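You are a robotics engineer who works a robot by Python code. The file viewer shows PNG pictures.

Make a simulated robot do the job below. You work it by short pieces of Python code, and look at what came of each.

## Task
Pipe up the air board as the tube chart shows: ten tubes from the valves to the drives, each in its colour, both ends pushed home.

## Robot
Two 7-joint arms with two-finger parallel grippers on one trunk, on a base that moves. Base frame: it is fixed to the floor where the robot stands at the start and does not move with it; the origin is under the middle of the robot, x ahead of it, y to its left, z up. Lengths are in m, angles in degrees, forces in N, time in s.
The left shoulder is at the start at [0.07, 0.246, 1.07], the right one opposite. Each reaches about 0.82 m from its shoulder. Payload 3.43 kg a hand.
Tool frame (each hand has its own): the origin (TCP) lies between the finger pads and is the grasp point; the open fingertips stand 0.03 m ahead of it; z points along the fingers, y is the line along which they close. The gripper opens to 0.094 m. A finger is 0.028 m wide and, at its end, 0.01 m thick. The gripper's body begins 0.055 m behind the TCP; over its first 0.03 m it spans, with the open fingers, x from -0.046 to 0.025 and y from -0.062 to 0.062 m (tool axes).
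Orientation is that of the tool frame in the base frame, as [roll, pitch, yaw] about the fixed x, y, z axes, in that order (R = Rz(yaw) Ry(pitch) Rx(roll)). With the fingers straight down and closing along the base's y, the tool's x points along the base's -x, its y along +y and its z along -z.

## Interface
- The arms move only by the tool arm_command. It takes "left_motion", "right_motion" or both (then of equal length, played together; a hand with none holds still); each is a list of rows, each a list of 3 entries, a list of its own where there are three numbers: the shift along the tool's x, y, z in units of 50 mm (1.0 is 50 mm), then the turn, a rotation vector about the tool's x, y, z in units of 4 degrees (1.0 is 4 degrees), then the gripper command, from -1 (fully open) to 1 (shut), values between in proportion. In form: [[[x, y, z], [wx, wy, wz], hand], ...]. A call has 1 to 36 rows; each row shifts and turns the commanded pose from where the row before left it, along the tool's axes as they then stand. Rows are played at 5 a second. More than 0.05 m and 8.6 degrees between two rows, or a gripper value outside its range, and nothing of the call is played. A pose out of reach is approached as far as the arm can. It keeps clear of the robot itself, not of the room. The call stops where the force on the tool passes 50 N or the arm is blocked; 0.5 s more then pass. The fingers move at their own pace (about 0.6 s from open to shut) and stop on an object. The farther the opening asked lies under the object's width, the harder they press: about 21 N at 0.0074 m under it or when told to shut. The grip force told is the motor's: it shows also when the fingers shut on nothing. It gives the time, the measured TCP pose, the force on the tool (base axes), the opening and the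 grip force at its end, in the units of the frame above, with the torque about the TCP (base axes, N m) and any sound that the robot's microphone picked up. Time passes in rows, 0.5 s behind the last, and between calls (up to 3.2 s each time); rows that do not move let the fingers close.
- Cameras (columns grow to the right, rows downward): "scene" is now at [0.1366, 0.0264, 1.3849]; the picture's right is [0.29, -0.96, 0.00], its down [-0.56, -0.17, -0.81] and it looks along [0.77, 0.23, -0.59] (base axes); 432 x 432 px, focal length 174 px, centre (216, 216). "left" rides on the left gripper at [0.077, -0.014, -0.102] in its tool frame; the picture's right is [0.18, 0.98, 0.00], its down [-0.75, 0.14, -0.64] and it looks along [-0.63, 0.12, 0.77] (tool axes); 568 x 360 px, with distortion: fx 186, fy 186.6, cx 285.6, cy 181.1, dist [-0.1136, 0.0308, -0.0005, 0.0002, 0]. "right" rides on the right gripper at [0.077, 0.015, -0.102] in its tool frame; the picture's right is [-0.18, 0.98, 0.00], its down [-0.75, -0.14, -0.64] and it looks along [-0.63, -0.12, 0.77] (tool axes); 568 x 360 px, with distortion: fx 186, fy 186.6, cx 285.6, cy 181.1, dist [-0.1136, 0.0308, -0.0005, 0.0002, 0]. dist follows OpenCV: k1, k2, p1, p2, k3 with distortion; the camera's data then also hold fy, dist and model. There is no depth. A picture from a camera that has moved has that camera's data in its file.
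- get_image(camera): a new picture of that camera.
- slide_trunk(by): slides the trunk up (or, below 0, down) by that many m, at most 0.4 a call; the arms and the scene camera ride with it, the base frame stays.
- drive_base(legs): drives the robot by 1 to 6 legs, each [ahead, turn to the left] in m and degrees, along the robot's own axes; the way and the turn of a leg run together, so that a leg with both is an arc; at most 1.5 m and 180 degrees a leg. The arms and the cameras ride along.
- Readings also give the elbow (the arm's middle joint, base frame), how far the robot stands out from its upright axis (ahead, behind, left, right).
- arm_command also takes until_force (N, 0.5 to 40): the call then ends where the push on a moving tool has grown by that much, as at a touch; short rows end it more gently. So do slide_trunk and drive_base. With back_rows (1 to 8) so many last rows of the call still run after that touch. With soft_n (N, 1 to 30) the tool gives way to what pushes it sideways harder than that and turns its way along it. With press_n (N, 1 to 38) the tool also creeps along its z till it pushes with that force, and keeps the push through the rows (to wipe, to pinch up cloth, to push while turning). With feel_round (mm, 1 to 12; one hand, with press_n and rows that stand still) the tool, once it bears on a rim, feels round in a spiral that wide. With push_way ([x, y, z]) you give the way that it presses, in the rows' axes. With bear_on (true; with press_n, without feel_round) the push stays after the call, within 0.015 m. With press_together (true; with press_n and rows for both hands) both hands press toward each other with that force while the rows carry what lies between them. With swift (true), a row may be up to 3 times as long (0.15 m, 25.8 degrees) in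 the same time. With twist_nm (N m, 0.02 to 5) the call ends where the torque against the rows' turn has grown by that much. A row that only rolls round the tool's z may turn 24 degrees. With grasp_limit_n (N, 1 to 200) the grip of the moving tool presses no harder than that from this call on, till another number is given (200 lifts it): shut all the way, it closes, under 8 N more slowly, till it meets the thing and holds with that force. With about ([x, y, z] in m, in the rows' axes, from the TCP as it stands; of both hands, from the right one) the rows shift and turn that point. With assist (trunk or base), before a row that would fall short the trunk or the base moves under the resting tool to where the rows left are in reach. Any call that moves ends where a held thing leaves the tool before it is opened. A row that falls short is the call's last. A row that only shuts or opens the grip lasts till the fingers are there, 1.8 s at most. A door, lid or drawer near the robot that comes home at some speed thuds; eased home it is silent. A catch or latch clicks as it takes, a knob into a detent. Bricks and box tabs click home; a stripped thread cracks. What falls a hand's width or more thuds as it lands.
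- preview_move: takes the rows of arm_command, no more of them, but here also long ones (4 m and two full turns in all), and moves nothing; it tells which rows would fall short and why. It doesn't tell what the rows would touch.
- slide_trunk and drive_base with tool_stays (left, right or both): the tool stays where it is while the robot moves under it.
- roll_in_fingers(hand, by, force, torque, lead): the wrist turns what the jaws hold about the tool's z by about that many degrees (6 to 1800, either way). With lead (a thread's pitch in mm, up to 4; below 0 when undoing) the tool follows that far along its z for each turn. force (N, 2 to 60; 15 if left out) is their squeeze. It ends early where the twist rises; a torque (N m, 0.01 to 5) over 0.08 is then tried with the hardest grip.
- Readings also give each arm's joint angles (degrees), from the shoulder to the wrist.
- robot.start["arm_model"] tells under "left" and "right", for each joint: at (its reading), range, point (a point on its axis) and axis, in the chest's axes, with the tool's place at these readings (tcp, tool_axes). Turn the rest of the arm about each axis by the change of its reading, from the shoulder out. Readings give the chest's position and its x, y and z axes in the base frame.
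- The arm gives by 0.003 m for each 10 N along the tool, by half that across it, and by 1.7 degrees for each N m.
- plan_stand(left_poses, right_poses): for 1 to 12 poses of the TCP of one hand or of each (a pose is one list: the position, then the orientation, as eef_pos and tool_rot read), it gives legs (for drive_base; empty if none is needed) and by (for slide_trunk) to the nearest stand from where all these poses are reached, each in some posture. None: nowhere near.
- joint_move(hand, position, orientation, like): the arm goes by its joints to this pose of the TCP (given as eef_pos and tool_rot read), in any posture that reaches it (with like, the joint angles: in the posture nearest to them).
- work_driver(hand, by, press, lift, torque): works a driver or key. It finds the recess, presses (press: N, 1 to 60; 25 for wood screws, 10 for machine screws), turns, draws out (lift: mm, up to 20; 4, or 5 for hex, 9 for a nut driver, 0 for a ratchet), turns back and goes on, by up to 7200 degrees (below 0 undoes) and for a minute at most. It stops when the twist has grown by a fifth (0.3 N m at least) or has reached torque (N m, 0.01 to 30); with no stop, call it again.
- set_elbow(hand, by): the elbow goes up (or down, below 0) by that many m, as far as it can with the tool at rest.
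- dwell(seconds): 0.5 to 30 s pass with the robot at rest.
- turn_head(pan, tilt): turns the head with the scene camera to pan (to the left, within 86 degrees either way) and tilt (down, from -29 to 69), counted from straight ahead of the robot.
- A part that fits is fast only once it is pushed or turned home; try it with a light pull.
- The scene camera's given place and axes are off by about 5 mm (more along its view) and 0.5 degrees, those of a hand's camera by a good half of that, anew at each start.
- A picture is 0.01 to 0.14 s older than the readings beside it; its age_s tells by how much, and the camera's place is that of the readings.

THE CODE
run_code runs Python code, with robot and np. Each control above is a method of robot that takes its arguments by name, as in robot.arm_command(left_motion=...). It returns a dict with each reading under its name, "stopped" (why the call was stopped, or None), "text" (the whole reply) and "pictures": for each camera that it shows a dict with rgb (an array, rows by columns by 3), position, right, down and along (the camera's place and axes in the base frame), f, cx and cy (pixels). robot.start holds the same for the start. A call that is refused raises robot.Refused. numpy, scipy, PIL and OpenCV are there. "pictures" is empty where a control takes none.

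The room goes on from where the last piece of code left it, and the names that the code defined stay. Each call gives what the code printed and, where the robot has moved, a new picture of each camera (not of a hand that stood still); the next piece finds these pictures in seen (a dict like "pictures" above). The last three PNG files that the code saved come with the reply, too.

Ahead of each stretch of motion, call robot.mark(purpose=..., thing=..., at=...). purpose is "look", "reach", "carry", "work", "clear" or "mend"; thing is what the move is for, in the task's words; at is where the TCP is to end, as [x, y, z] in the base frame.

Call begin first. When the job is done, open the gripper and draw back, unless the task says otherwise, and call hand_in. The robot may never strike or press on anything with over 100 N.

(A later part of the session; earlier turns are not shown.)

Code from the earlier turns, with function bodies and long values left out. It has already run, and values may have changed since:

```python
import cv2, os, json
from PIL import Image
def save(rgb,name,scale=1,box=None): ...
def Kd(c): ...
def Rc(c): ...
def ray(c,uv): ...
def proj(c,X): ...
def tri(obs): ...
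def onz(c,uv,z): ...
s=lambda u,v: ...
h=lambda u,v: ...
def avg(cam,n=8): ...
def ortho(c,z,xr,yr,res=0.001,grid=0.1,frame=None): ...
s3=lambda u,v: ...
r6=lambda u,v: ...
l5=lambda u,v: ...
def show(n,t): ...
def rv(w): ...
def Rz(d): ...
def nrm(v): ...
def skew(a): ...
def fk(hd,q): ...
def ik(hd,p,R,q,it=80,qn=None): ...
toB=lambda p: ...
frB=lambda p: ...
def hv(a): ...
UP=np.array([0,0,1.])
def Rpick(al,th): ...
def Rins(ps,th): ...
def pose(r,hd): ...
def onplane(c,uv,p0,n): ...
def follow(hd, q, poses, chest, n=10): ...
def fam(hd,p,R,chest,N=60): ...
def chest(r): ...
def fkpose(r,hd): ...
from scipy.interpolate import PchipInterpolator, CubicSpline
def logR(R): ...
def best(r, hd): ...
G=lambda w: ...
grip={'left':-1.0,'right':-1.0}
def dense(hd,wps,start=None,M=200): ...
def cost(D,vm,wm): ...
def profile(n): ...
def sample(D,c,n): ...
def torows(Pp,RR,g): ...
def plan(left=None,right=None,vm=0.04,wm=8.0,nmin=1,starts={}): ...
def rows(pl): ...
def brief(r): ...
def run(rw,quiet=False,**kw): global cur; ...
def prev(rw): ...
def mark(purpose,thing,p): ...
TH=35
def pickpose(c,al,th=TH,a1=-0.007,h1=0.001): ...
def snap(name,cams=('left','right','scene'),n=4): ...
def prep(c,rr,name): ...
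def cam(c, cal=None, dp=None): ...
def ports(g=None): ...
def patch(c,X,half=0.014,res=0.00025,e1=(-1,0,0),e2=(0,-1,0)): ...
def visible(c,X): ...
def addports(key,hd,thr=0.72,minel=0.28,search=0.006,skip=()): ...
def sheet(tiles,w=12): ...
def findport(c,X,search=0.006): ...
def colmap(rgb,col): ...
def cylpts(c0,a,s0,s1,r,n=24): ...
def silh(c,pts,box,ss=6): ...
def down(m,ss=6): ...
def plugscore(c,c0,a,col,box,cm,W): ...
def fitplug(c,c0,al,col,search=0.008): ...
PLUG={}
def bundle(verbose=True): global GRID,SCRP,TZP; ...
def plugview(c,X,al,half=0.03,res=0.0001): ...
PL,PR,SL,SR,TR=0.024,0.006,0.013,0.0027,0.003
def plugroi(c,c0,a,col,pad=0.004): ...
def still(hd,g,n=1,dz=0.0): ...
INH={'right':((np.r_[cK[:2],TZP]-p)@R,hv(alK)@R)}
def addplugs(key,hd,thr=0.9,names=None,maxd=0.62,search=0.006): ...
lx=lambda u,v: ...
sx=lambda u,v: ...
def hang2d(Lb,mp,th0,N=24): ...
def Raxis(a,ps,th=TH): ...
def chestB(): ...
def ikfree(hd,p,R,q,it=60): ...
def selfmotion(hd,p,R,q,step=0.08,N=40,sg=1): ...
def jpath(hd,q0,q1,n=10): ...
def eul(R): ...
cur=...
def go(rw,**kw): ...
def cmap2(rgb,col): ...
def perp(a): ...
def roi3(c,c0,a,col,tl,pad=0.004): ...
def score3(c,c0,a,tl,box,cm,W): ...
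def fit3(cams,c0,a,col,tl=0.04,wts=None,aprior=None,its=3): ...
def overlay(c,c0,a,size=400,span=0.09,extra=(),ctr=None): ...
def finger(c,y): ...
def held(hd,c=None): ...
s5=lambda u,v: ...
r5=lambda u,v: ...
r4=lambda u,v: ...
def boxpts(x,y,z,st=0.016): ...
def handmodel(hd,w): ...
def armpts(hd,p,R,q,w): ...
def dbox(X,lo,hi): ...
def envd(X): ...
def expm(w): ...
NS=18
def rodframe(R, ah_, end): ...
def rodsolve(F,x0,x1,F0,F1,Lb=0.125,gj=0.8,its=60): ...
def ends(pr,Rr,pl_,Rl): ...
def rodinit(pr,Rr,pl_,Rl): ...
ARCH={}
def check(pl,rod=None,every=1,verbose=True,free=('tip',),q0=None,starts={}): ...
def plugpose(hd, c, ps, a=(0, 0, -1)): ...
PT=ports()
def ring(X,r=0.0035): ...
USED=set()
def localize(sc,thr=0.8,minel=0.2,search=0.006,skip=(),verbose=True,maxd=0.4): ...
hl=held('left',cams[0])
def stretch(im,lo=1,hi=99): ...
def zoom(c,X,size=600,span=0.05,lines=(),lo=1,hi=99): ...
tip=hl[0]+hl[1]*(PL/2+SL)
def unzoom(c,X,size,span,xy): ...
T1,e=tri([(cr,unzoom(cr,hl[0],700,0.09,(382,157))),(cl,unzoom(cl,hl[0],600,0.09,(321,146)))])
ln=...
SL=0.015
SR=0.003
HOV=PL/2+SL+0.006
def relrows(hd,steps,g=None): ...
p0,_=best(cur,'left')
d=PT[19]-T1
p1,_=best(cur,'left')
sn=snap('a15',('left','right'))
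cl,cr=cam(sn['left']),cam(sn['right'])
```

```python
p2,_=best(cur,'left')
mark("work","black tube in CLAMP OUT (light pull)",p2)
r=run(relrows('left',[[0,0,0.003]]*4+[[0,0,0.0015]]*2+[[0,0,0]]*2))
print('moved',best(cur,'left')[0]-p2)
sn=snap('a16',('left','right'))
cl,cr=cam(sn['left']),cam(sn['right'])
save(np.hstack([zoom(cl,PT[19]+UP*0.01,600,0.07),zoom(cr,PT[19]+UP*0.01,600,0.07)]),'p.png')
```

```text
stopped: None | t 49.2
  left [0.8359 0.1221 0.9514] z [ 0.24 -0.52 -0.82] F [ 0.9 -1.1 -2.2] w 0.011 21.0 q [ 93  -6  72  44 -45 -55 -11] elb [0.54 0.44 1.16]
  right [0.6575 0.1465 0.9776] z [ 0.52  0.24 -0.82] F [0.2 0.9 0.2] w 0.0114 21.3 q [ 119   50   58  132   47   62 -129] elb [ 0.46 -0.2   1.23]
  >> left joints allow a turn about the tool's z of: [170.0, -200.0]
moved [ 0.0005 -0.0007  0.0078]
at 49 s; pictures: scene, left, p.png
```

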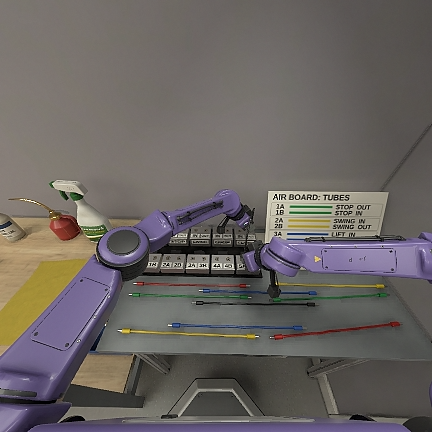

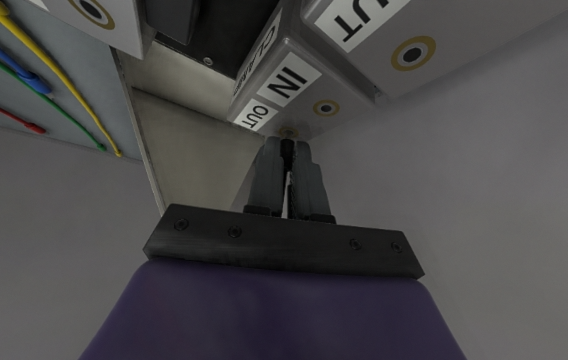

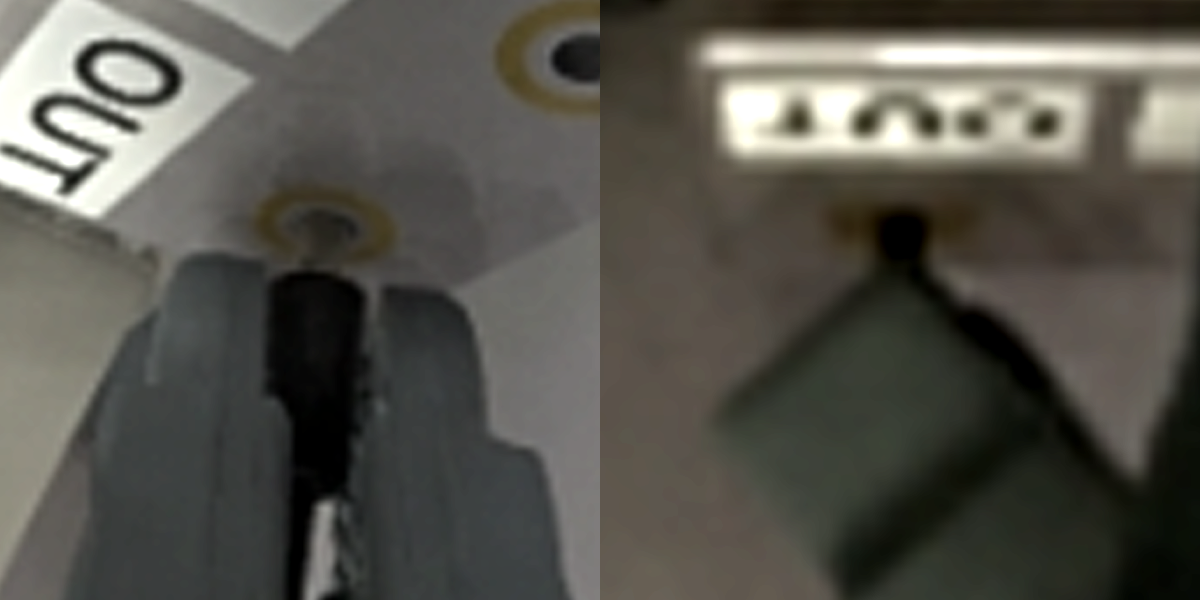

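```python
p3,R=best(cur,'left');n_=hv(115)
mark("mend","black tube's plug at CLAMP OUT",p3+UP*0.004)
rw={'left_motion':[[[0,0,0],[0,0,0],G(0.018)],[[float(x) for x in (UP*0.0025+n_*0.002)@R/0.05],[0,0,0],G(0.018)],[[0,0,0],[0,0,0],G(0.018)],[[0,0,0],[0,0,0],1.0]]}
r=run(rw)
p4,R=best(cur,'left');print('shift',p4-p3)
INH['left']=(INH['left'][0]-(p4-p3)@R*[1,0,1],INH['left'][1]);print(INH['left'])
mark("work","black tube into CLAMP OUT",p4-UP*0.009)
for k in range(5):
    r=run(relrows('left',[[0,0,-0.004],[0,0,0],[0,0,0]]),quiet=True)
    print(k,(best(cur,'left')[0]-p4).round(4),toB(r['left_force']).round(1),r['left_wrist_torque'],[l for l in r['text'].split('\n') if 'heard' in l],r['stopped'])
    if toB(r['left_force'])[2]>15: break
sn=snap('a17',('left','right'))
cl,cr=cam(sn['left']),cam(sn['right'])
save(np.hstack([zoom(cl,PT[19]+UP*0.01,600,0.07),zoom(cr,PT[19]+UP*0.01,600,0.07)]),'p.png')
```

```text
stopped: None | t 50.8
  left [0.8356 0.1247 0.9543] z [ 0.24 -0.52 -0.82] F [ 0.4 -0.4 -0.4] w 0.0111 21.6 q [ 94  -5  72  45 -45 -55 -10] elb [0.54 0.45 1.16]
  right [0.6574 0.1467 0.9775] z [ 0.52  0.24 -0.82] F [ 0.1 -0.   0.6] w 0.0114 21.2 q [ 119   50   58  132   47   62 -129] elb [ 0.46 -0.21  1.23]
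  >> left joints allow a turn about the tool's z of: [170.0, -200.0]
shift [-0.0003  0.0026  0.003 ]
(array([0.0013, 0.    , 0.0272]), array([ 0.5762, -0.    ,  0.8173]))
0 [-0.0007 -0.     -0.0017] [ 2.7 -0.3  3.8] [-0.05, -0.08, 0.04] [] None
1 [-0.0003  0.0001 -0.0042] [ 2.4 -1.5  8.5] [-0.2, -0.17, 0.05] [] None
2 [ 0.0001  0.0003 -0.0079] [ 2.3 -2.1  8.8] [-0.2, -0.2, 0.06] [] None
3 [-0.0009  0.0001 -0.009 ] [ 1.5 -2.3 14.3] [-0.29, -0.24, 0.0] [] None
4 [-0.0005  0.0006 -0.0102] [-0.2  0.  20.1] [-0.29, -0.21, 0.02] [] None
at 55 s; pictures: scene, left, p.png
```

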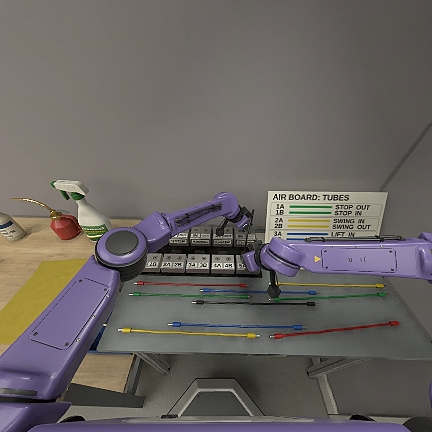

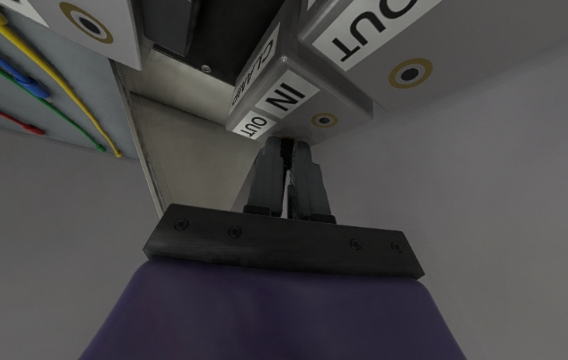

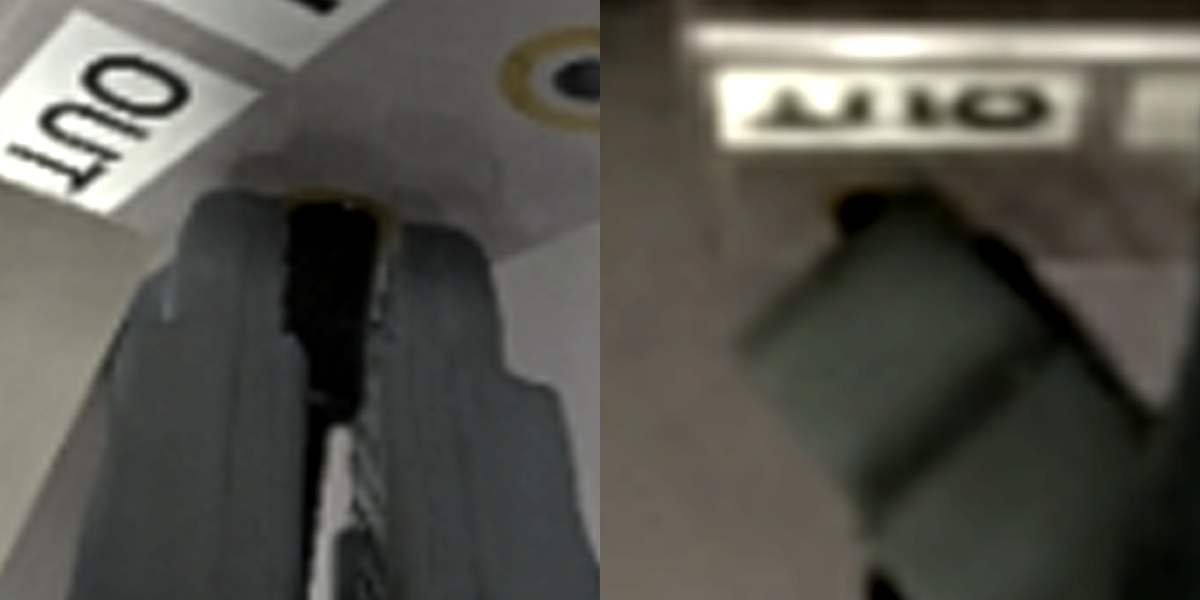

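```python
p5,R=best(cur,'left')
mark("clear","black tube's plug at CLAMP OUT",p5+hv(115)*0.035+UP*0.015)
st=lambda d,g:[[float(x) for x in np.array(d)@R/0.05],[0,0,0],g]
rw={'left_motion':[st(UP*0.006,1.0),st(UP*0.002,G(0.022)),st(UP*0.002,G(0.022)),st(UP*0.002,G(0.022)),st(UP*0.008+n_*0.012,G(0.024)),st(UP*0.005+n_*0.023,G(0.03))]}
r=run(rw)
sn=snap('a18',('left','right'),8)
cl,cr=localize(sn['left'],skip=(19,)),localize(sn['right'],skip=(19,))
ln=lambda X:[(ring(X,0.006),(255,0,255)),(ring(X+UP*PL,0.006),(255,0,255)),(ring(X,0.0087),(0,255,255))]
save(np.vstack([np.hstack([zoom(cl,PT[19]+UP*0.012,500,0.06,l),zoom(cr,PT[19]+UP*0.012,500,0.06,l)]) for l in ([],ln(PT[19]))]),'p.png')
```

```text
stopped: stopped in row 3 (left hand): the force on the tool passed its limit at 82 N (the readings are from after the stop); the commanded pose is now the measured one | t 55.7
  left [0.8349 0.127  0.9428] z [ 0.25 -0.53 -0.81] F [-2.3  0.5  2.3] w 0.0184 0.1 q [ 93  -4  71  46 -46 -53 -11] elb [0.54 0.45 1.15]
  right [0.6567 0.1472 0.9776] z [ 0.52  0.24 -0.82] F [-0.4  0.5  0. ] w 0.0114 20.9 q [ 119   50   59  132   47   62 -129] elb [ 0.45 -0.2   1.24]
  >> left joints allow a turn about the tool's z of: [160.0, -210.0]
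  >> stops so far: 1, the hardest at 82 N
  >> stopped in row 3 (left hand): the force on the tool passed its limit at 82 N (the readings are from after the stop); the commanded pose is now the measured one
left dp [-1.7 -2.1 -1. ] [-0.01  0.01  0.  ] [('GRIP OUT', 0.97, 0.0), ('CLAMP IN', 0.9, 0.0)]
right dp [-2.  -0.8 -0.3] [-0.07 -0.29 -0.06] [('2A', 0.97, 0.1), ('2B', 0.97, 0.0), ('3A', 0.96, 0.1), ('3B', 0.97, 0.1), ('4A', 0.97, 0.1), ('4B', 0.97, 0.0), ('5A', 0.96, 0.0), ('5B', 0.96, 0.0), ('SWING IN', 0.89, 0.3), ('SWING OUT', 0.96, 0.1)]
at 56 s; hardest force stop 82 N; pictures: scene, left, p.png
```

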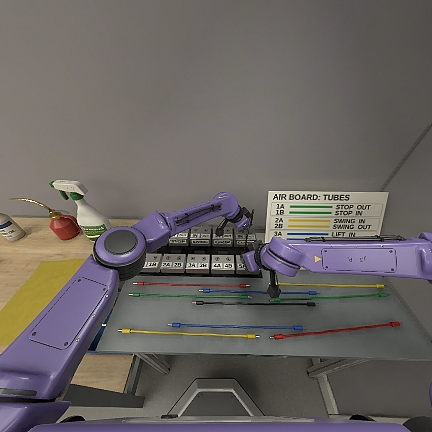

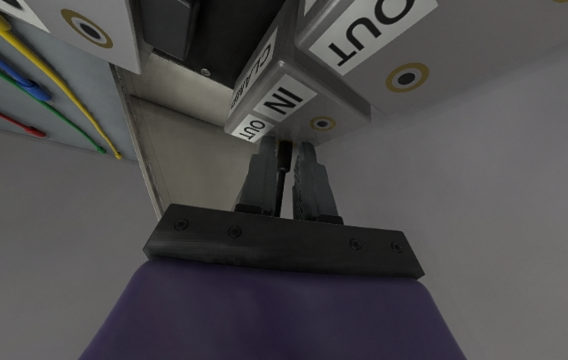

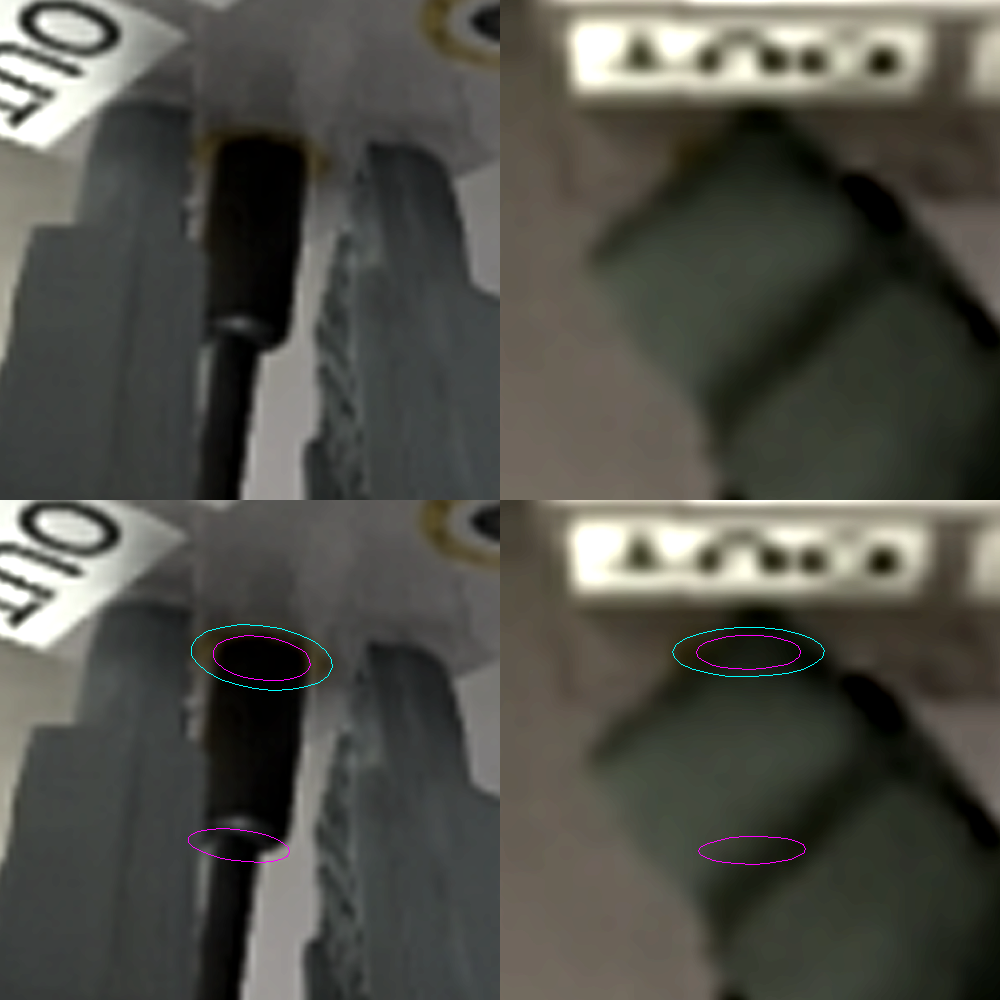

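```python
USED.add(19)
p5,R=best(cur,'left')
LO=(np.array([0.735,0.39,0.985]),Rins(110,35))
pl=plan(left=[(p5+UP*0.012+n_*0.006,R,G(0.022)),(p5+UP*0.03+n_*0.05,R,G(0.03)),(np.array([0.78,0.28,0.99]),Rins(112,35),G(0.04)),(*LO,G(0.045))],vm=0.03)
check(pl,None,3)
mark("clear","black tube's plug at CLAMP OUT",LO[0])
r=go(rows(pl))
sn=snap('a19')
save(sn['scene']['rgb'],'s.png',5,(140,170,340,320))
```

```text
0 L-R  75 wrist/body | l  23 finger/drives
 3 L-R  86 body/tip | l  51 body/wall
 6 L-R 107 body/body | l  70 finger/drives
 9 L-R 140 body/body | l  70 finger/drives
12 L-R 179 body/body | l  70 finger/drives
stopped: None | t 58.9
  left [0.7333 0.388  0.9832] z [ 0.19 -0.54 -0.82] F [-0.3 -0.5  0.3] w 0.0449 0.2 q [108  52  66 102 -47 -56 -19] elb [0.44 0.7  1.2 ]
  right [0.656  0.1468 0.9769] z [ 0.52  0.24 -0.82] F [-0.1  0.1 -0.7] w 0.0114 20.5 q [ 119   50   59  132   48   62 -130] elb [ 0.45 -0.2   1.24]
  >> left joints allow a turn about the tool's z of: [160.0, -270.0]
  >> stops so far: 1, the hardest at 82 N
at 59 s; pictures: scene, left, s.png
```

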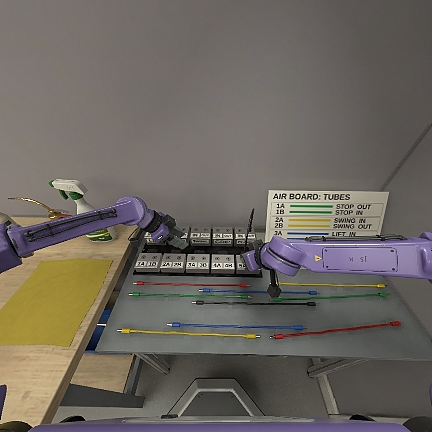

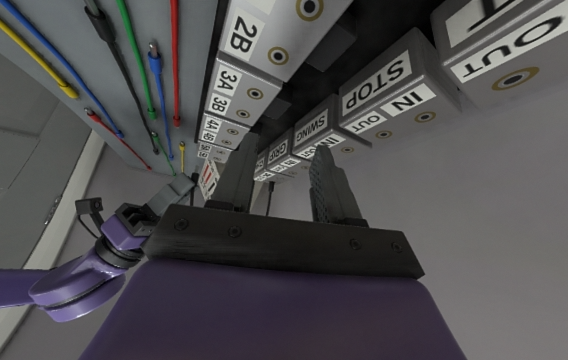

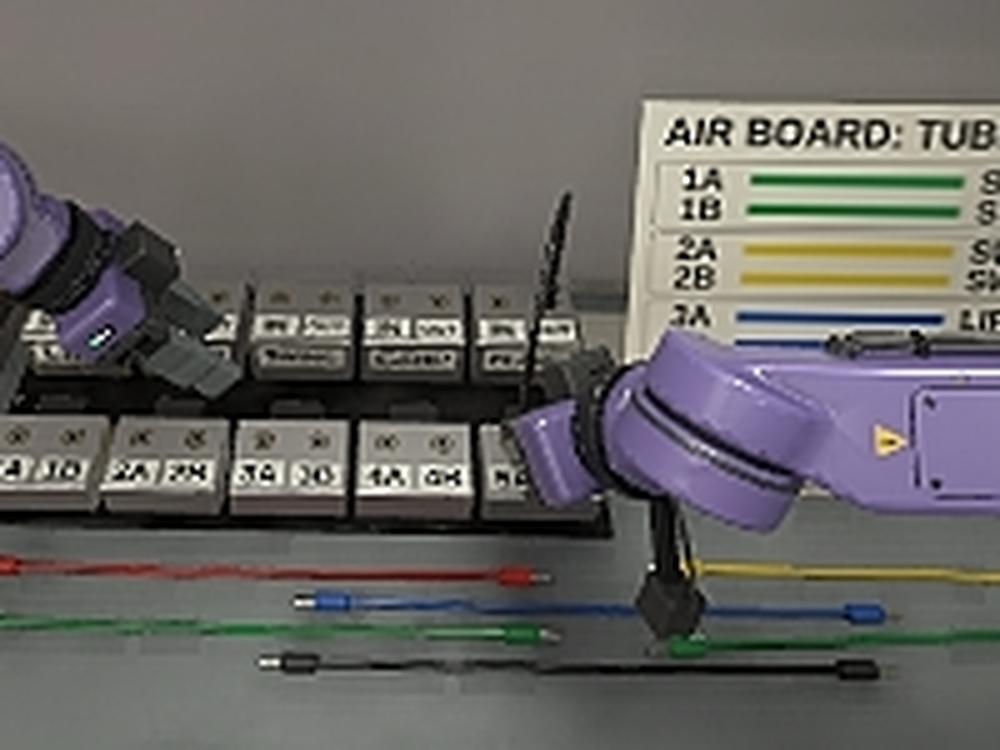

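```python
Rp=plugpose('right',PT[6]+UP*HOV+[0.002,0.001,0],200)
pl=plan(right=[(*plugpose('right',(0.70,0.22,0.94),201),None),(*Rp,None)],vm=0.03)
check(pl,None,3)
mark("carry","black tube to 4A",Rp[0])
r=go(rows(pl))
sn=snap('a20',n=8)
cl,cr=localize(sn['left']),localize(sn['right'],skip=(6,))
hr=held('right',cr);tip=hr[0]+hr[1]*(PL/2+SL);print(tip-PT[6])
def stemlines(tip,a,X):
    e1,e2=perp(a);t=np.linspace(0,2*np.pi,24);rg=lambda c0,r_:c0+r_*(np.outer(np.cos(t),e1)+np.outer(np.sin(t),e2))
    return [(np.array([tip,tip-a*0.06]),(255,0,255)),(rg(tip-a*0.003,SR),(255,0,255)),(rg(tip-a*SL,PR),(255,0,255)),(ring(X),(255,255,0))]
def stemview(cams,tip,a,X,span=0.05):
    global ZV
    ZV=(cams,tip.copy(),span)
    save(np.vstack([np.hstack([zoom(c,tip,500,span,l) for c in cams]) for l in ([],stemlines(tip,a,X))]),'p.png')
stemview([cr,cl],tip,hr[1],PT[6])
```

```text
0 L-R 178 body/body | r  78 finger/valves
 3 L-R 109 body/body | r  63 finger/valves
 5 L-R  79 finger/body | r  46 finger/valves
stopped: None | t 60.5
  left [0.7333 0.3873 0.9832] z [ 0.19 -0.54 -0.82] F [0.4 0.  0.1] w 0.0449 0.0 q [108  52  66 102 -47 -56 -19] elb [0.44 0.7  1.2 ]
  right [0.693  0.2404 0.944 ] z [ 0.54  0.19 -0.82] F [0.5 0.3 0.4] w 0.0114 21.3 q [ 110   26   62  114   44   65 -115] elb [ 0.52 -0.1   1.23]
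  >> right joints allow a turn about the tool's z of: [360.0, -110.0]
  >> stops so far: 1, the hardest at 82 N
left dp [-0.6 -0.4 -0.9] [-0.03 -0.09  0.18] [('2B', 0.86, 0.1), ('3A', 0.97, 0.1), ('3B', 0.97, 0.1), ('4A', 0.9, 0.2), ('LIFT OUT', 0.94, 0.1), ('STOP IN', 0.94, 0.1), ('STOP OUT', 0.97, 0.1), ('SWING IN', 0.98, 0.1), ('GRIP OUT', 0.94, 0.1)]
right dp [-1.  -0.7 -0.3] [-0.11 -0.19 -0.04] [('1A', 0.95, 0.1), ('1B', 0.96, 0.1), ('2A', 0.95, 0.1), ('2B', 0.93, 0.1), ('3A', 0.97, 0.0), ('3B', 0.97, 0.1), ('4B', 0.96, 0.1), ('5A', 0.97, 0.0), ('5B', 0.96, 0.0), ('STOP IN', 0.94, 0.2), ('STOP OUT', 0.95, 0.1), ('CLAMP IN', 0.92, 0.0)]
[ 0.0014 -0.0006  0.0047]
at 61 s; pictures: scene, right, p.png
```

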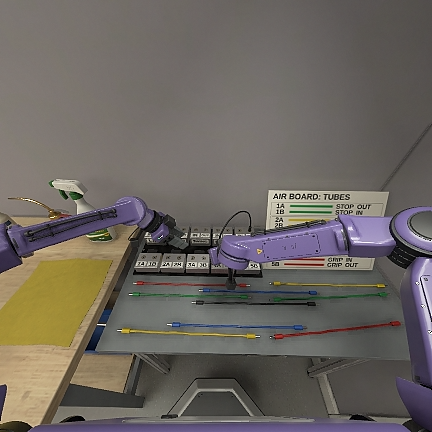

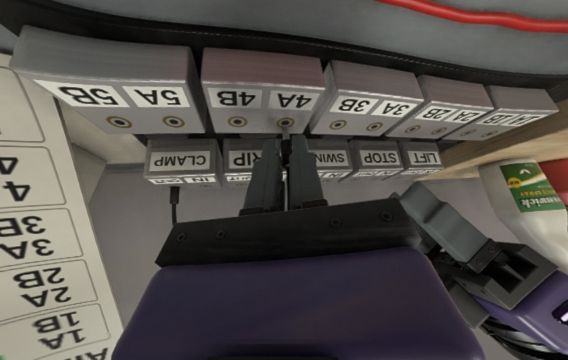

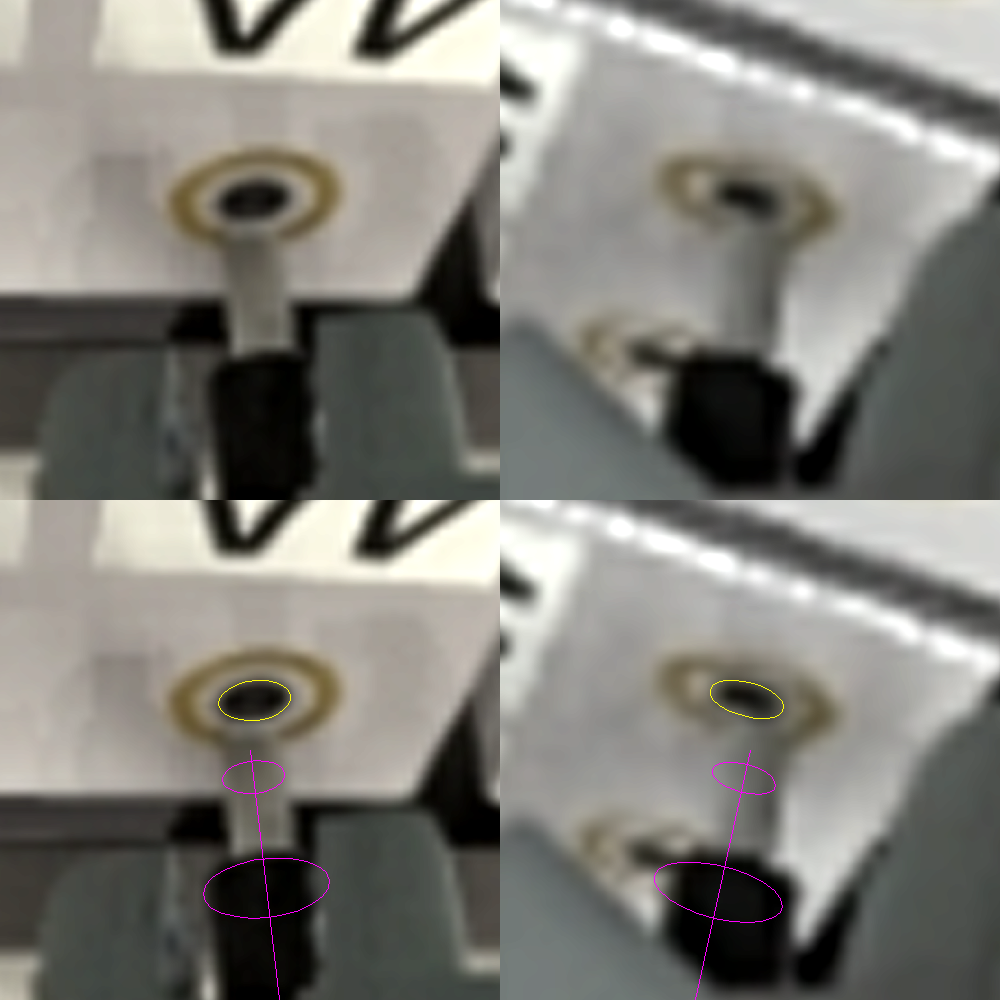

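```python
def tipfrom(xy0,xy1):
    cams,t0,span=ZV
    return tri([(cams[0],unzoom(cams[0],t0,500,span,xy0)),(cams[1],unzoom(cams[1],t0,500,span,(xy1[0]-500,xy1[1])))])
def insert(hd,i,T1,thing,uf=13):
    X=ports()[i];p0,_=best(cur,hd);d=X-T1;hgt=-d[2]
    mark("work",thing,p0+d-UP*0.014)
    k=min(0.002,max(hgt-0.003,0));steps=[[d[0]*0.7,d[1]*0.7,-k*0.3],[d[0]*0.3,d[1]*0.3,-k*0.7]]
    n1=max(1,int(round((hgt-k+0.012)/0.003)));steps+=[[0,0,-0.003]]*n1+[[0,0,-0.002]]*9
    r=run(relrows(hd,steps),until_force=uf)
    mv=best(cur,hd)[0]-p0;print('moved',mv,'depth',round(-mv[2]-hgt,4));return r
def seatview(hd,i,name):
    sn=snap(name,('left','right'),6);oth='left' if hd=='right' else 'right';X=ports()[i]
    cs_=[localize(sn[k],skip=(i,),verbose=False) for k in (hd,oth)]
    ln=[(ring(X,0.006),(255,0,255)),(ring(X+UP*PL,0.006),(255,0,255)),(ring(X,0.0087),(0,255,255))]
    save(np.vstack([np.hstack([zoom(c,X+UP*0.012,450,0.06,l) for c in cs_]) for l in ([],ln)]),'p.png');return cs_
T1,e=tipfrom((250,240),(760,241));print(T1-PT[6],e,'in tool',(T1-cr['tcp'])@cr['Rt'],(tip-cr['tcp'])@cr['Rt'])
r=insert('right',6,T1,"black tube into 4A")
seatview('right',6,'a21');
```

```text
[ 0.002  -0.0004  0.0034] [array([-0.1,  0.2]), array([-0. , -0.1])] in tool [ 0.011  -0.0005  0.0537] [ 0.0108 -0.0004  0.0522]
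stopped: stopped in row 12 (right hand): the force on the tool changed by as much as was asked; the commanded pose now lies on the row's line, as far along as the tool got | t 63.3
  left [0.7342 0.3882 0.9836] z [ 0.19 -0.54 -0.82] F [ 0.2 -0.7  0. ] w 0.0449 0.1 q [108  52  66 101 -47 -55 -19] elb [0.44 0.7  1.2 ]
  right [0.6914 0.2415 0.9302] z [ 0.55  0.2  -0.82] F [-0.9  0.1 -1. ] w 0.0114 20.9 q [ 108   26   62  114   40   65 -113] elb [ 0.53 -0.1   1.22]
  >> right joints allow a turn about the tool's z of: [360.0, -110.0]
  >> stops so far: 1, the hardest at 82 N
  >> stopped in row 12 (right hand): the force on the tool changed by as much as was asked; the commanded pose now lies on the row's line, as far along as the tool got
moved [-0.0015  0.0011 -0.0139] depth 0.0105
at 63 s; pictures: scene, right, p.png
```

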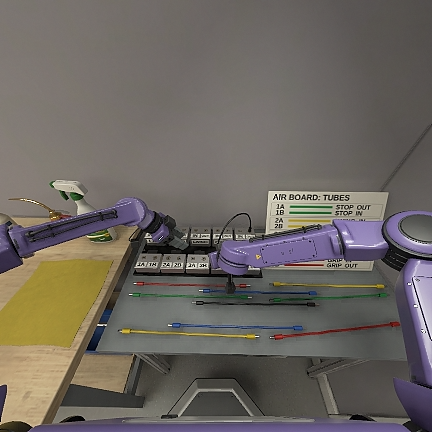

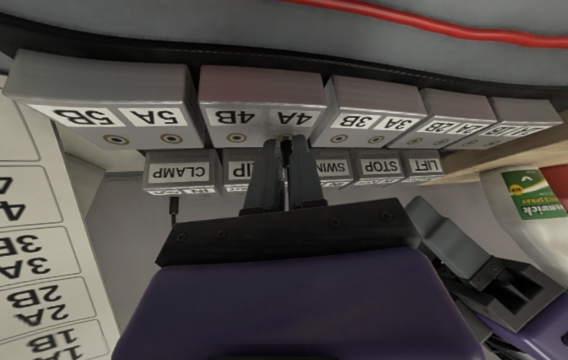

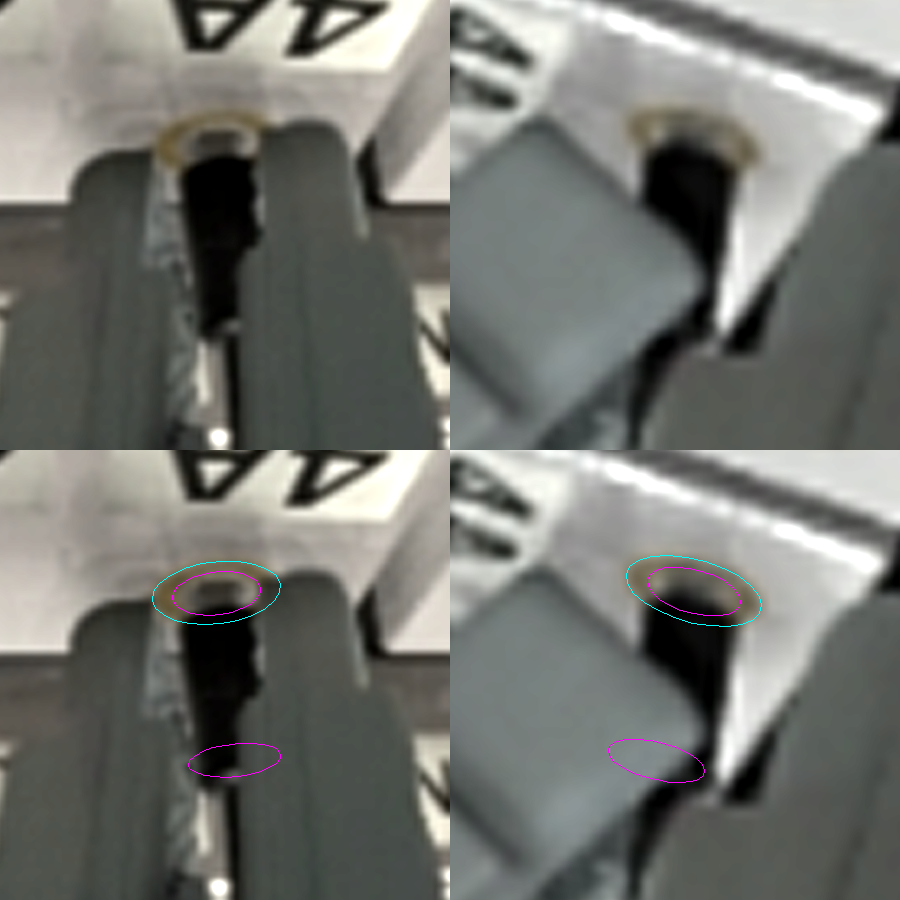

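```python
p1,_=best(cur,'right')
r=run(relrows('right',[[0,0,-0.003]]*3+[[0,0,-0.002]]+[[0,0,0]]*2))
print('moved',best(cur,'right')[0]-p1)
seatview('right',6,'a22');
```

```text
stopped: None | t 64.6
  left [0.7325 0.388  0.9839] z [ 0.2  -0.54 -0.82] F [-0.5 -0.4 -0.1] w 0.0449 0.1 q [108  52  66 101 -47 -55 -19] elb [0.45 0.71 1.2 ]
  right [0.6908 0.2412 0.9246] z [ 0.55  0.19 -0.81] F [ 0.3 -3.3 13.9] w 0.0114 21.3 q [ 107   25   62  114   39   65 -112] elb [ 0.53 -0.09  1.22]
  >> right joints allow a turn about the tool's z of: [360.0, -120.0]
  >> heard: snap
  >> stops so far: 1, the hardest at 82 N
moved [-0.0006 -0.0003 -0.0056]
at 65 s; pictures: scene, right, p.png
```

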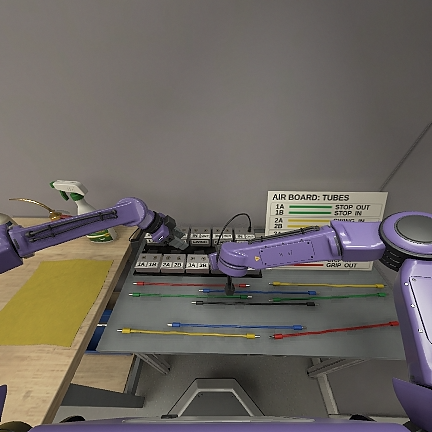

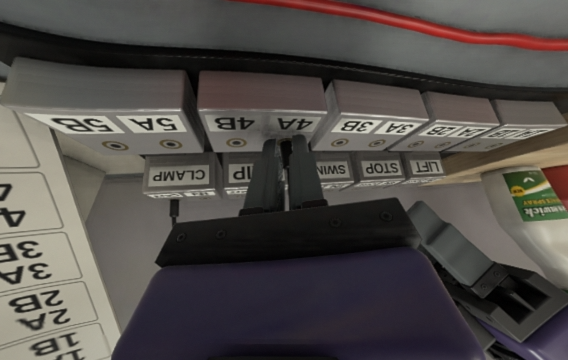

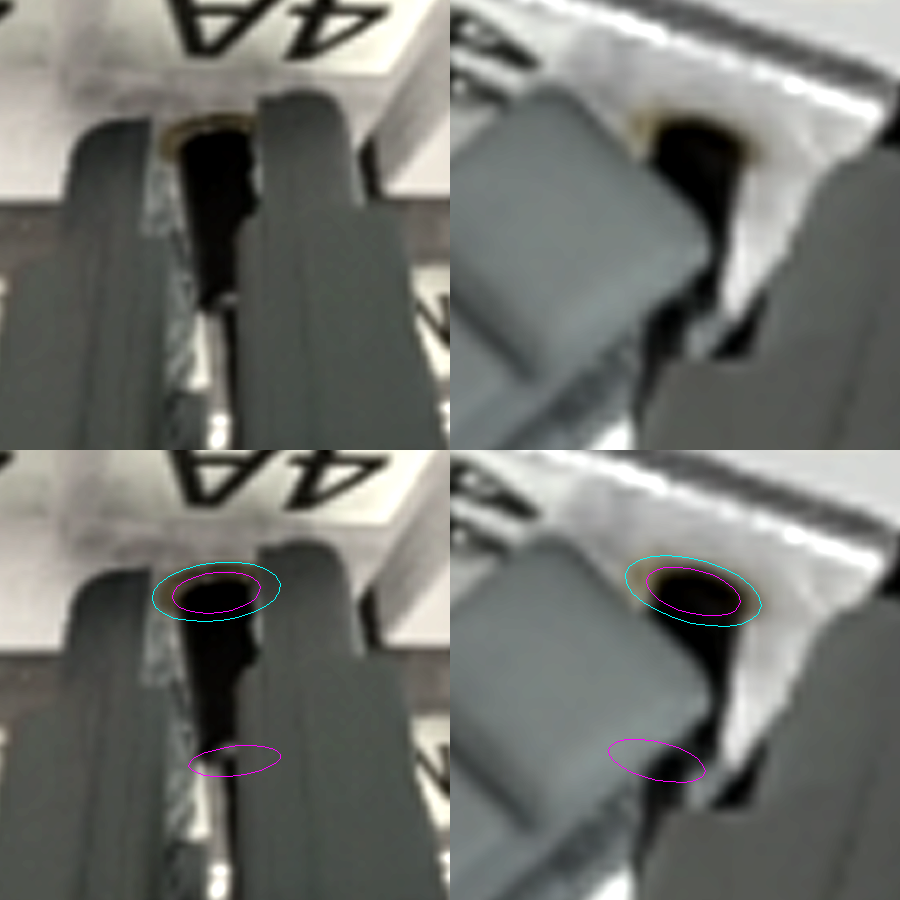

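```python
def release(hd,i,unload,thing,back=0.02):
    p,R=best(cur,hd);n_=nrm(R[:,0]*[1,1,0]);st=lambda d,g:[[float(x) for x in np.array(d)@R/0.05],[0,0,0],g]
    mark("clear",thing,p+n_*back+UP*0.012)
    r=run({hd+'_motion':[st(UP*unload,1.0),st(UP*0,1.0)]},quiet=True);Fz=toB(r[hd+'_force'])[2];print('unloaded to',Fz,r['stopped'],best(cur,hd)[0]-p)
    if Fz>5 or r['stopped']: raise RuntimeError('still loaded')
    r=run({hd+'_motion':[st(UP*0.001,G(0.022)),st(UP*0.004+n_*back*0.3,G(0.022)),st(UP*0.006+n_*back*0.7,G(0.022))]})
    USED.add(i);return r
r=release('right',6,0.0045,"black tube's plug at 4A")
seatview('right',6,'a23');
```

```text
unloaded to 5.0 None [-0.0001 -0.0002 -0.0002]
stopped: None | t 66.2
  left [0.7332 0.3881 0.9837] z [ 0.2  -0.54 -0.82] F [0.7 0.4 0.3] w 0.0449 0.1 q [108  52  66 101 -47 -55 -19] elb [0.45 0.71 1.2 ]
  right [0.6738 0.2346 0.9351] z [ 0.54  0.2  -0.82] F [ 0.9  0.1 -0.6] w 0.0219 0.1 q [ 110   27   62  119   40   66 -112] elb [ 0.52 -0.11  1.23]
  >> right joints allow a turn about the tool's z of: [360.0, -120.0]
  >> stops so far: 1, the hardest at 82 N
at 66 s; pictures: scene, right, p.png
```

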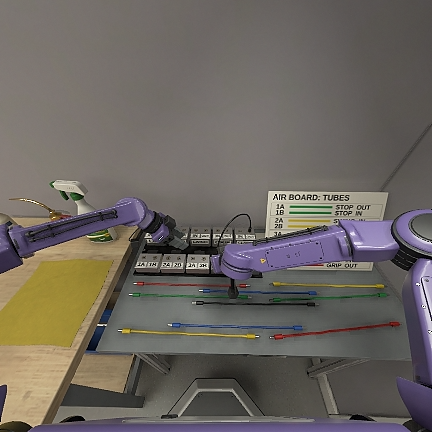

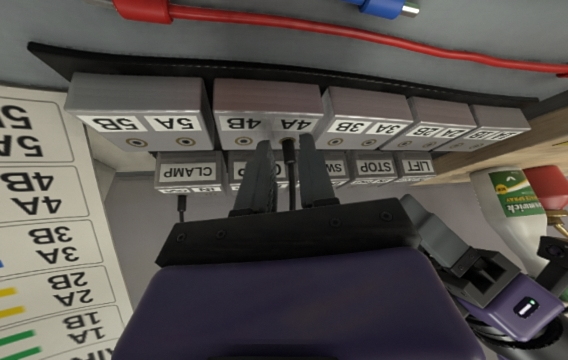

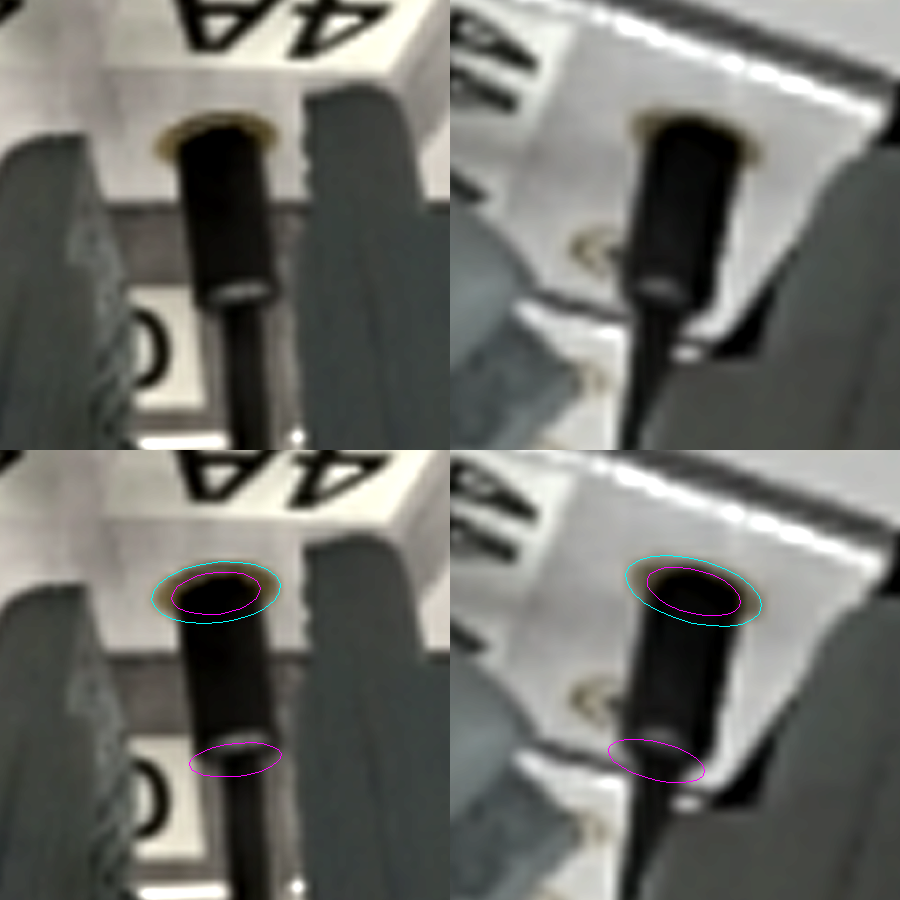

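```python
PL=0.0225;HOV=PL/2+SL+0.007;CL=np.array([-0.0015,0,0.030]);LT=0.367-PL
def archmodel(iv,idr,tw=0.0,Lb=0.125,lean=0.0):
    PT=ports();x0=PT[iv]+UP*PL;x1=PT[idr]+UP*PL;e=nrm((x1-x0)*[1,1,0]);b=np.cross(UP,e)
    F0=np.c_[np.cross(b,UP),b,UP];Fe=expm(b*np.pi)@F0
    F=np.array([expm(e*lean)@expm(b*np.pi*(i+.5)/NS)@F0 for i in range(NS)])
    for t in np.linspace(0,tw,max(2,int(abs(tw)/30)+1)): F,X,tww,km,er=rodsolve(F,x0,x1,F0,Fe@Rz(t),Lb=Lb,its=150)
    return X
def densify(X,k=4): t=np.arange(len(X));return CubicSpline(t,X)(np.linspace(0,len(X)-1,(len(X)-1)*k+1))
ARCH['4A']=densify(archmodel(6,19,-14))
def archview(c,box,scale,name):
    im=np.array(Image.fromarray(c['rgb']).crop(box).resize((int((box[2]-box[0])*scale),int((box[3]-box[1])*scale)),Image.LANCZOS))
    for k,X in ARCH.items():
        for q in (proj(c,X[::2])-box[:2]+0.5)*scale: cv2.circle(im,(int(q[0]),int(q[1])),1,(255,0,255),-1)
    save(im,name)
sn=snap('a24',('scene',));archview(cam(sn['scene']),(130,170,310,300),6,'s.png')
for tw in (0,-75,-150): print(tw,archmodel(9,17,tw)[::3].round(3).tolist())
def prepick(k,al=None,th=TH,up=0.055):
    X,a0=PLUG[k];pg,Rg=pickpose(X,a0 if al is None else al,th,a1=-0.006,h1=-0.0017);return pg+[0,-0.005,up],Rg
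pp,Rg=prepick('KfL',90)
p,R=best(cur,'right')
LH=(np.array([0.60,0.43,1.0]),Rins(112,38))
pl=plan(right=[(np.array([0.62,0.225,0.965]),Rins(190,28),G(0.022)),(np.array([0.565,0.25,0.965]),Rins(130,-15),None),(pp,Rg,G(0.019))],left=[(np.array([0.66,0.45,1.0]),Rins(111,36),None),(LH[0]+[0,0.04,0],LH[1],G(0.045))])
check(pl,None,3);rw=rows(pl);prev(rw);
```

```text
0 [[0.71, 0.111, 0.913], [0.711, 0.112, 0.97], [0.728, 0.124, 1.023], [0.767, 0.152, 1.052], [0.811, 0.183, 1.037], [0.836, 0.201, 0.989], [0.841, 0.204, 0.932]]
-75 [[0.71, 0.111, 0.913], [0.713, 0.11, 0.97], [0.73, 0.121, 1.023], [0.769, 0.149, 1.052], [0.811, 0.183, 1.037], [0.835, 0.201, 0.989], [0.841, 0.204, 0.932]]
-150 [[0.71, 0.111, 0.913], [0.714, 0.109, 0.97], [0.733, 0.118, 1.023], [0.771, 0.147, 1.052], [0.812, 0.183, 1.037], [0.835, 0.201, 0.989], [0.841, 0.204, 0.932]]
 0 L-R  90 finger/body | l  69 finger/drives ; 106 tip/4A | r  36 finger/valves ;  14 tip/4A
 3 L-R 117 body/body | l  80 finger/drives ; 123 tip/4A | r  85 finger/valves ;  74 tip/4A
 6 L-R 134 body/body | l  94 finger/drives ; 144 tip/4A | r  97 finger/valves ;  99 tip/4A
 9 L-R 137 body/body | l  99 finger/valves ; 165 tip/4A | r 100 finger/valves ;  90 body/4A
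12 L-R 118 body/camera | l 101 finger/valves ; 185 tip/4A | r  98 finger/valves ;  76 body/4A
15 L-R 140 body/camera | l 100 finger/valves ; 203 tip/4A | r  92 finger/valves ;  79 body/4A
18 L-R 137 tip/tip | l 103 finger/valves ; 218 tip/4A | r  70 body/valves ;  91 body/4A
20 L-R 136 tip/tip | l 105 finger/valves ; 223 tip/4A | r  63 body/valves ;  94 body/4A
20 rows; every row is in reach
at 66 s; pictures: scene, s.png
```

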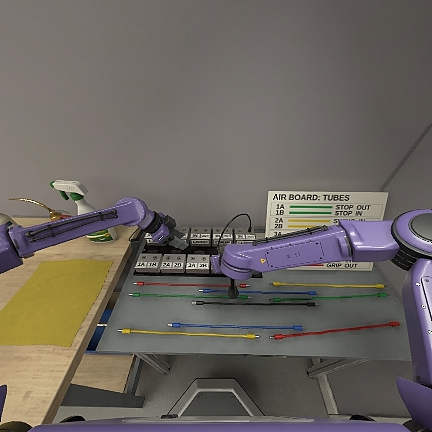

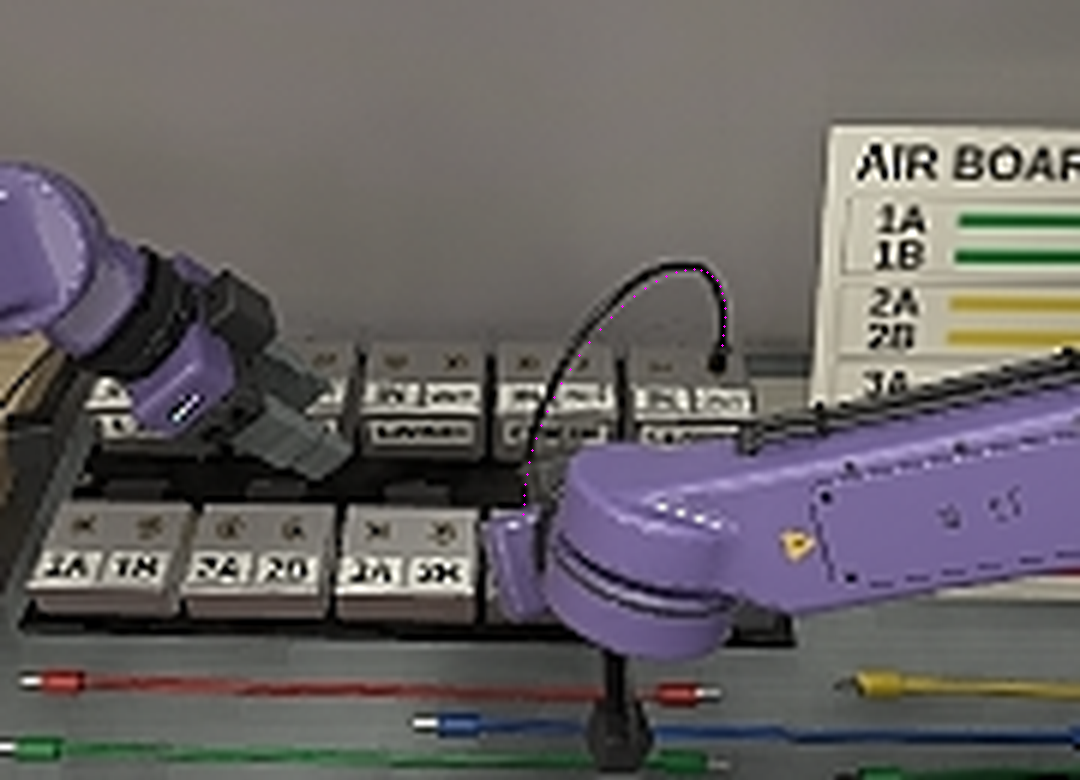

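```python
pl=plan(right=[(np.array([0.62,0.225,0.96]),Rins(190,28),G(0.022)),(np.array([0.565,0.25,0.955]),Rins(130,-15),None),(pp+[-0.002,0,-0.01],Rg,G(0.019))])
check(pl,None,4)
mark("reach","black tube (4B to CLAMP IN)",pp-UP*0.055)
r=go(rows(pl))
def lookplug(k,name):
    sn=snap(name,('right',));c=cam(sn['right'])
    Y,al,sc=fitplug(c,*PLUG[k],k[0],0.004);print(k,Y,round(al,1),round(sc,2),'was',PLUG[k][0])
    save(plugview(c,Y,al,0.04,0.00012),'p.png');return Y,al
cK,alK=lookplug('KfL','b1')
```

```text
0 L-R  90 finger/body | r  36 finger/valves ;  14 tip/4A
 4 L-R 111 body/body | r  85 finger/valves ;  83 tip/4A
 8 L-R 118 body/body | r  94 finger/valves ;  91 body/4A
12 L-R 113 body/body | r  92 finger/valves ;  74 body/4A
16 L-R 126 body/camera | r  77 finger/table ;  83 body/4A
20 L-R 140 body/camera | r  59 body/valves ;  95 body/4A
stopped: None | t 70.7
  left [0.7333 0.3883 0.9831] z [ 0.2  -0.54 -0.82] F [0.6 0.3 0.2] w 0.0449 0.0 q [108  52  66 101 -47 -55 -19] elb [0.45 0.7  1.2 ]
  right [0.5594 0.2789 0.9241] z [-0.    0.82 -0.57] F [-0.   0.5 -0.2] w 0.0206 0.0 q [ 65  49  94 125  76  40 -33] elb [ 0.46 -0.2   1.06]
  >> right joints allow a turn about the tool's z of: [230.0, -140.0]
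  >> stops so far: 1, the hardest at 82 N
KfL [0.5581 0.303  0.8585] 93.4 0.62 was [0.5625 0.3061 0.8585]
at 71 s; pictures: scene, right, p.png
```

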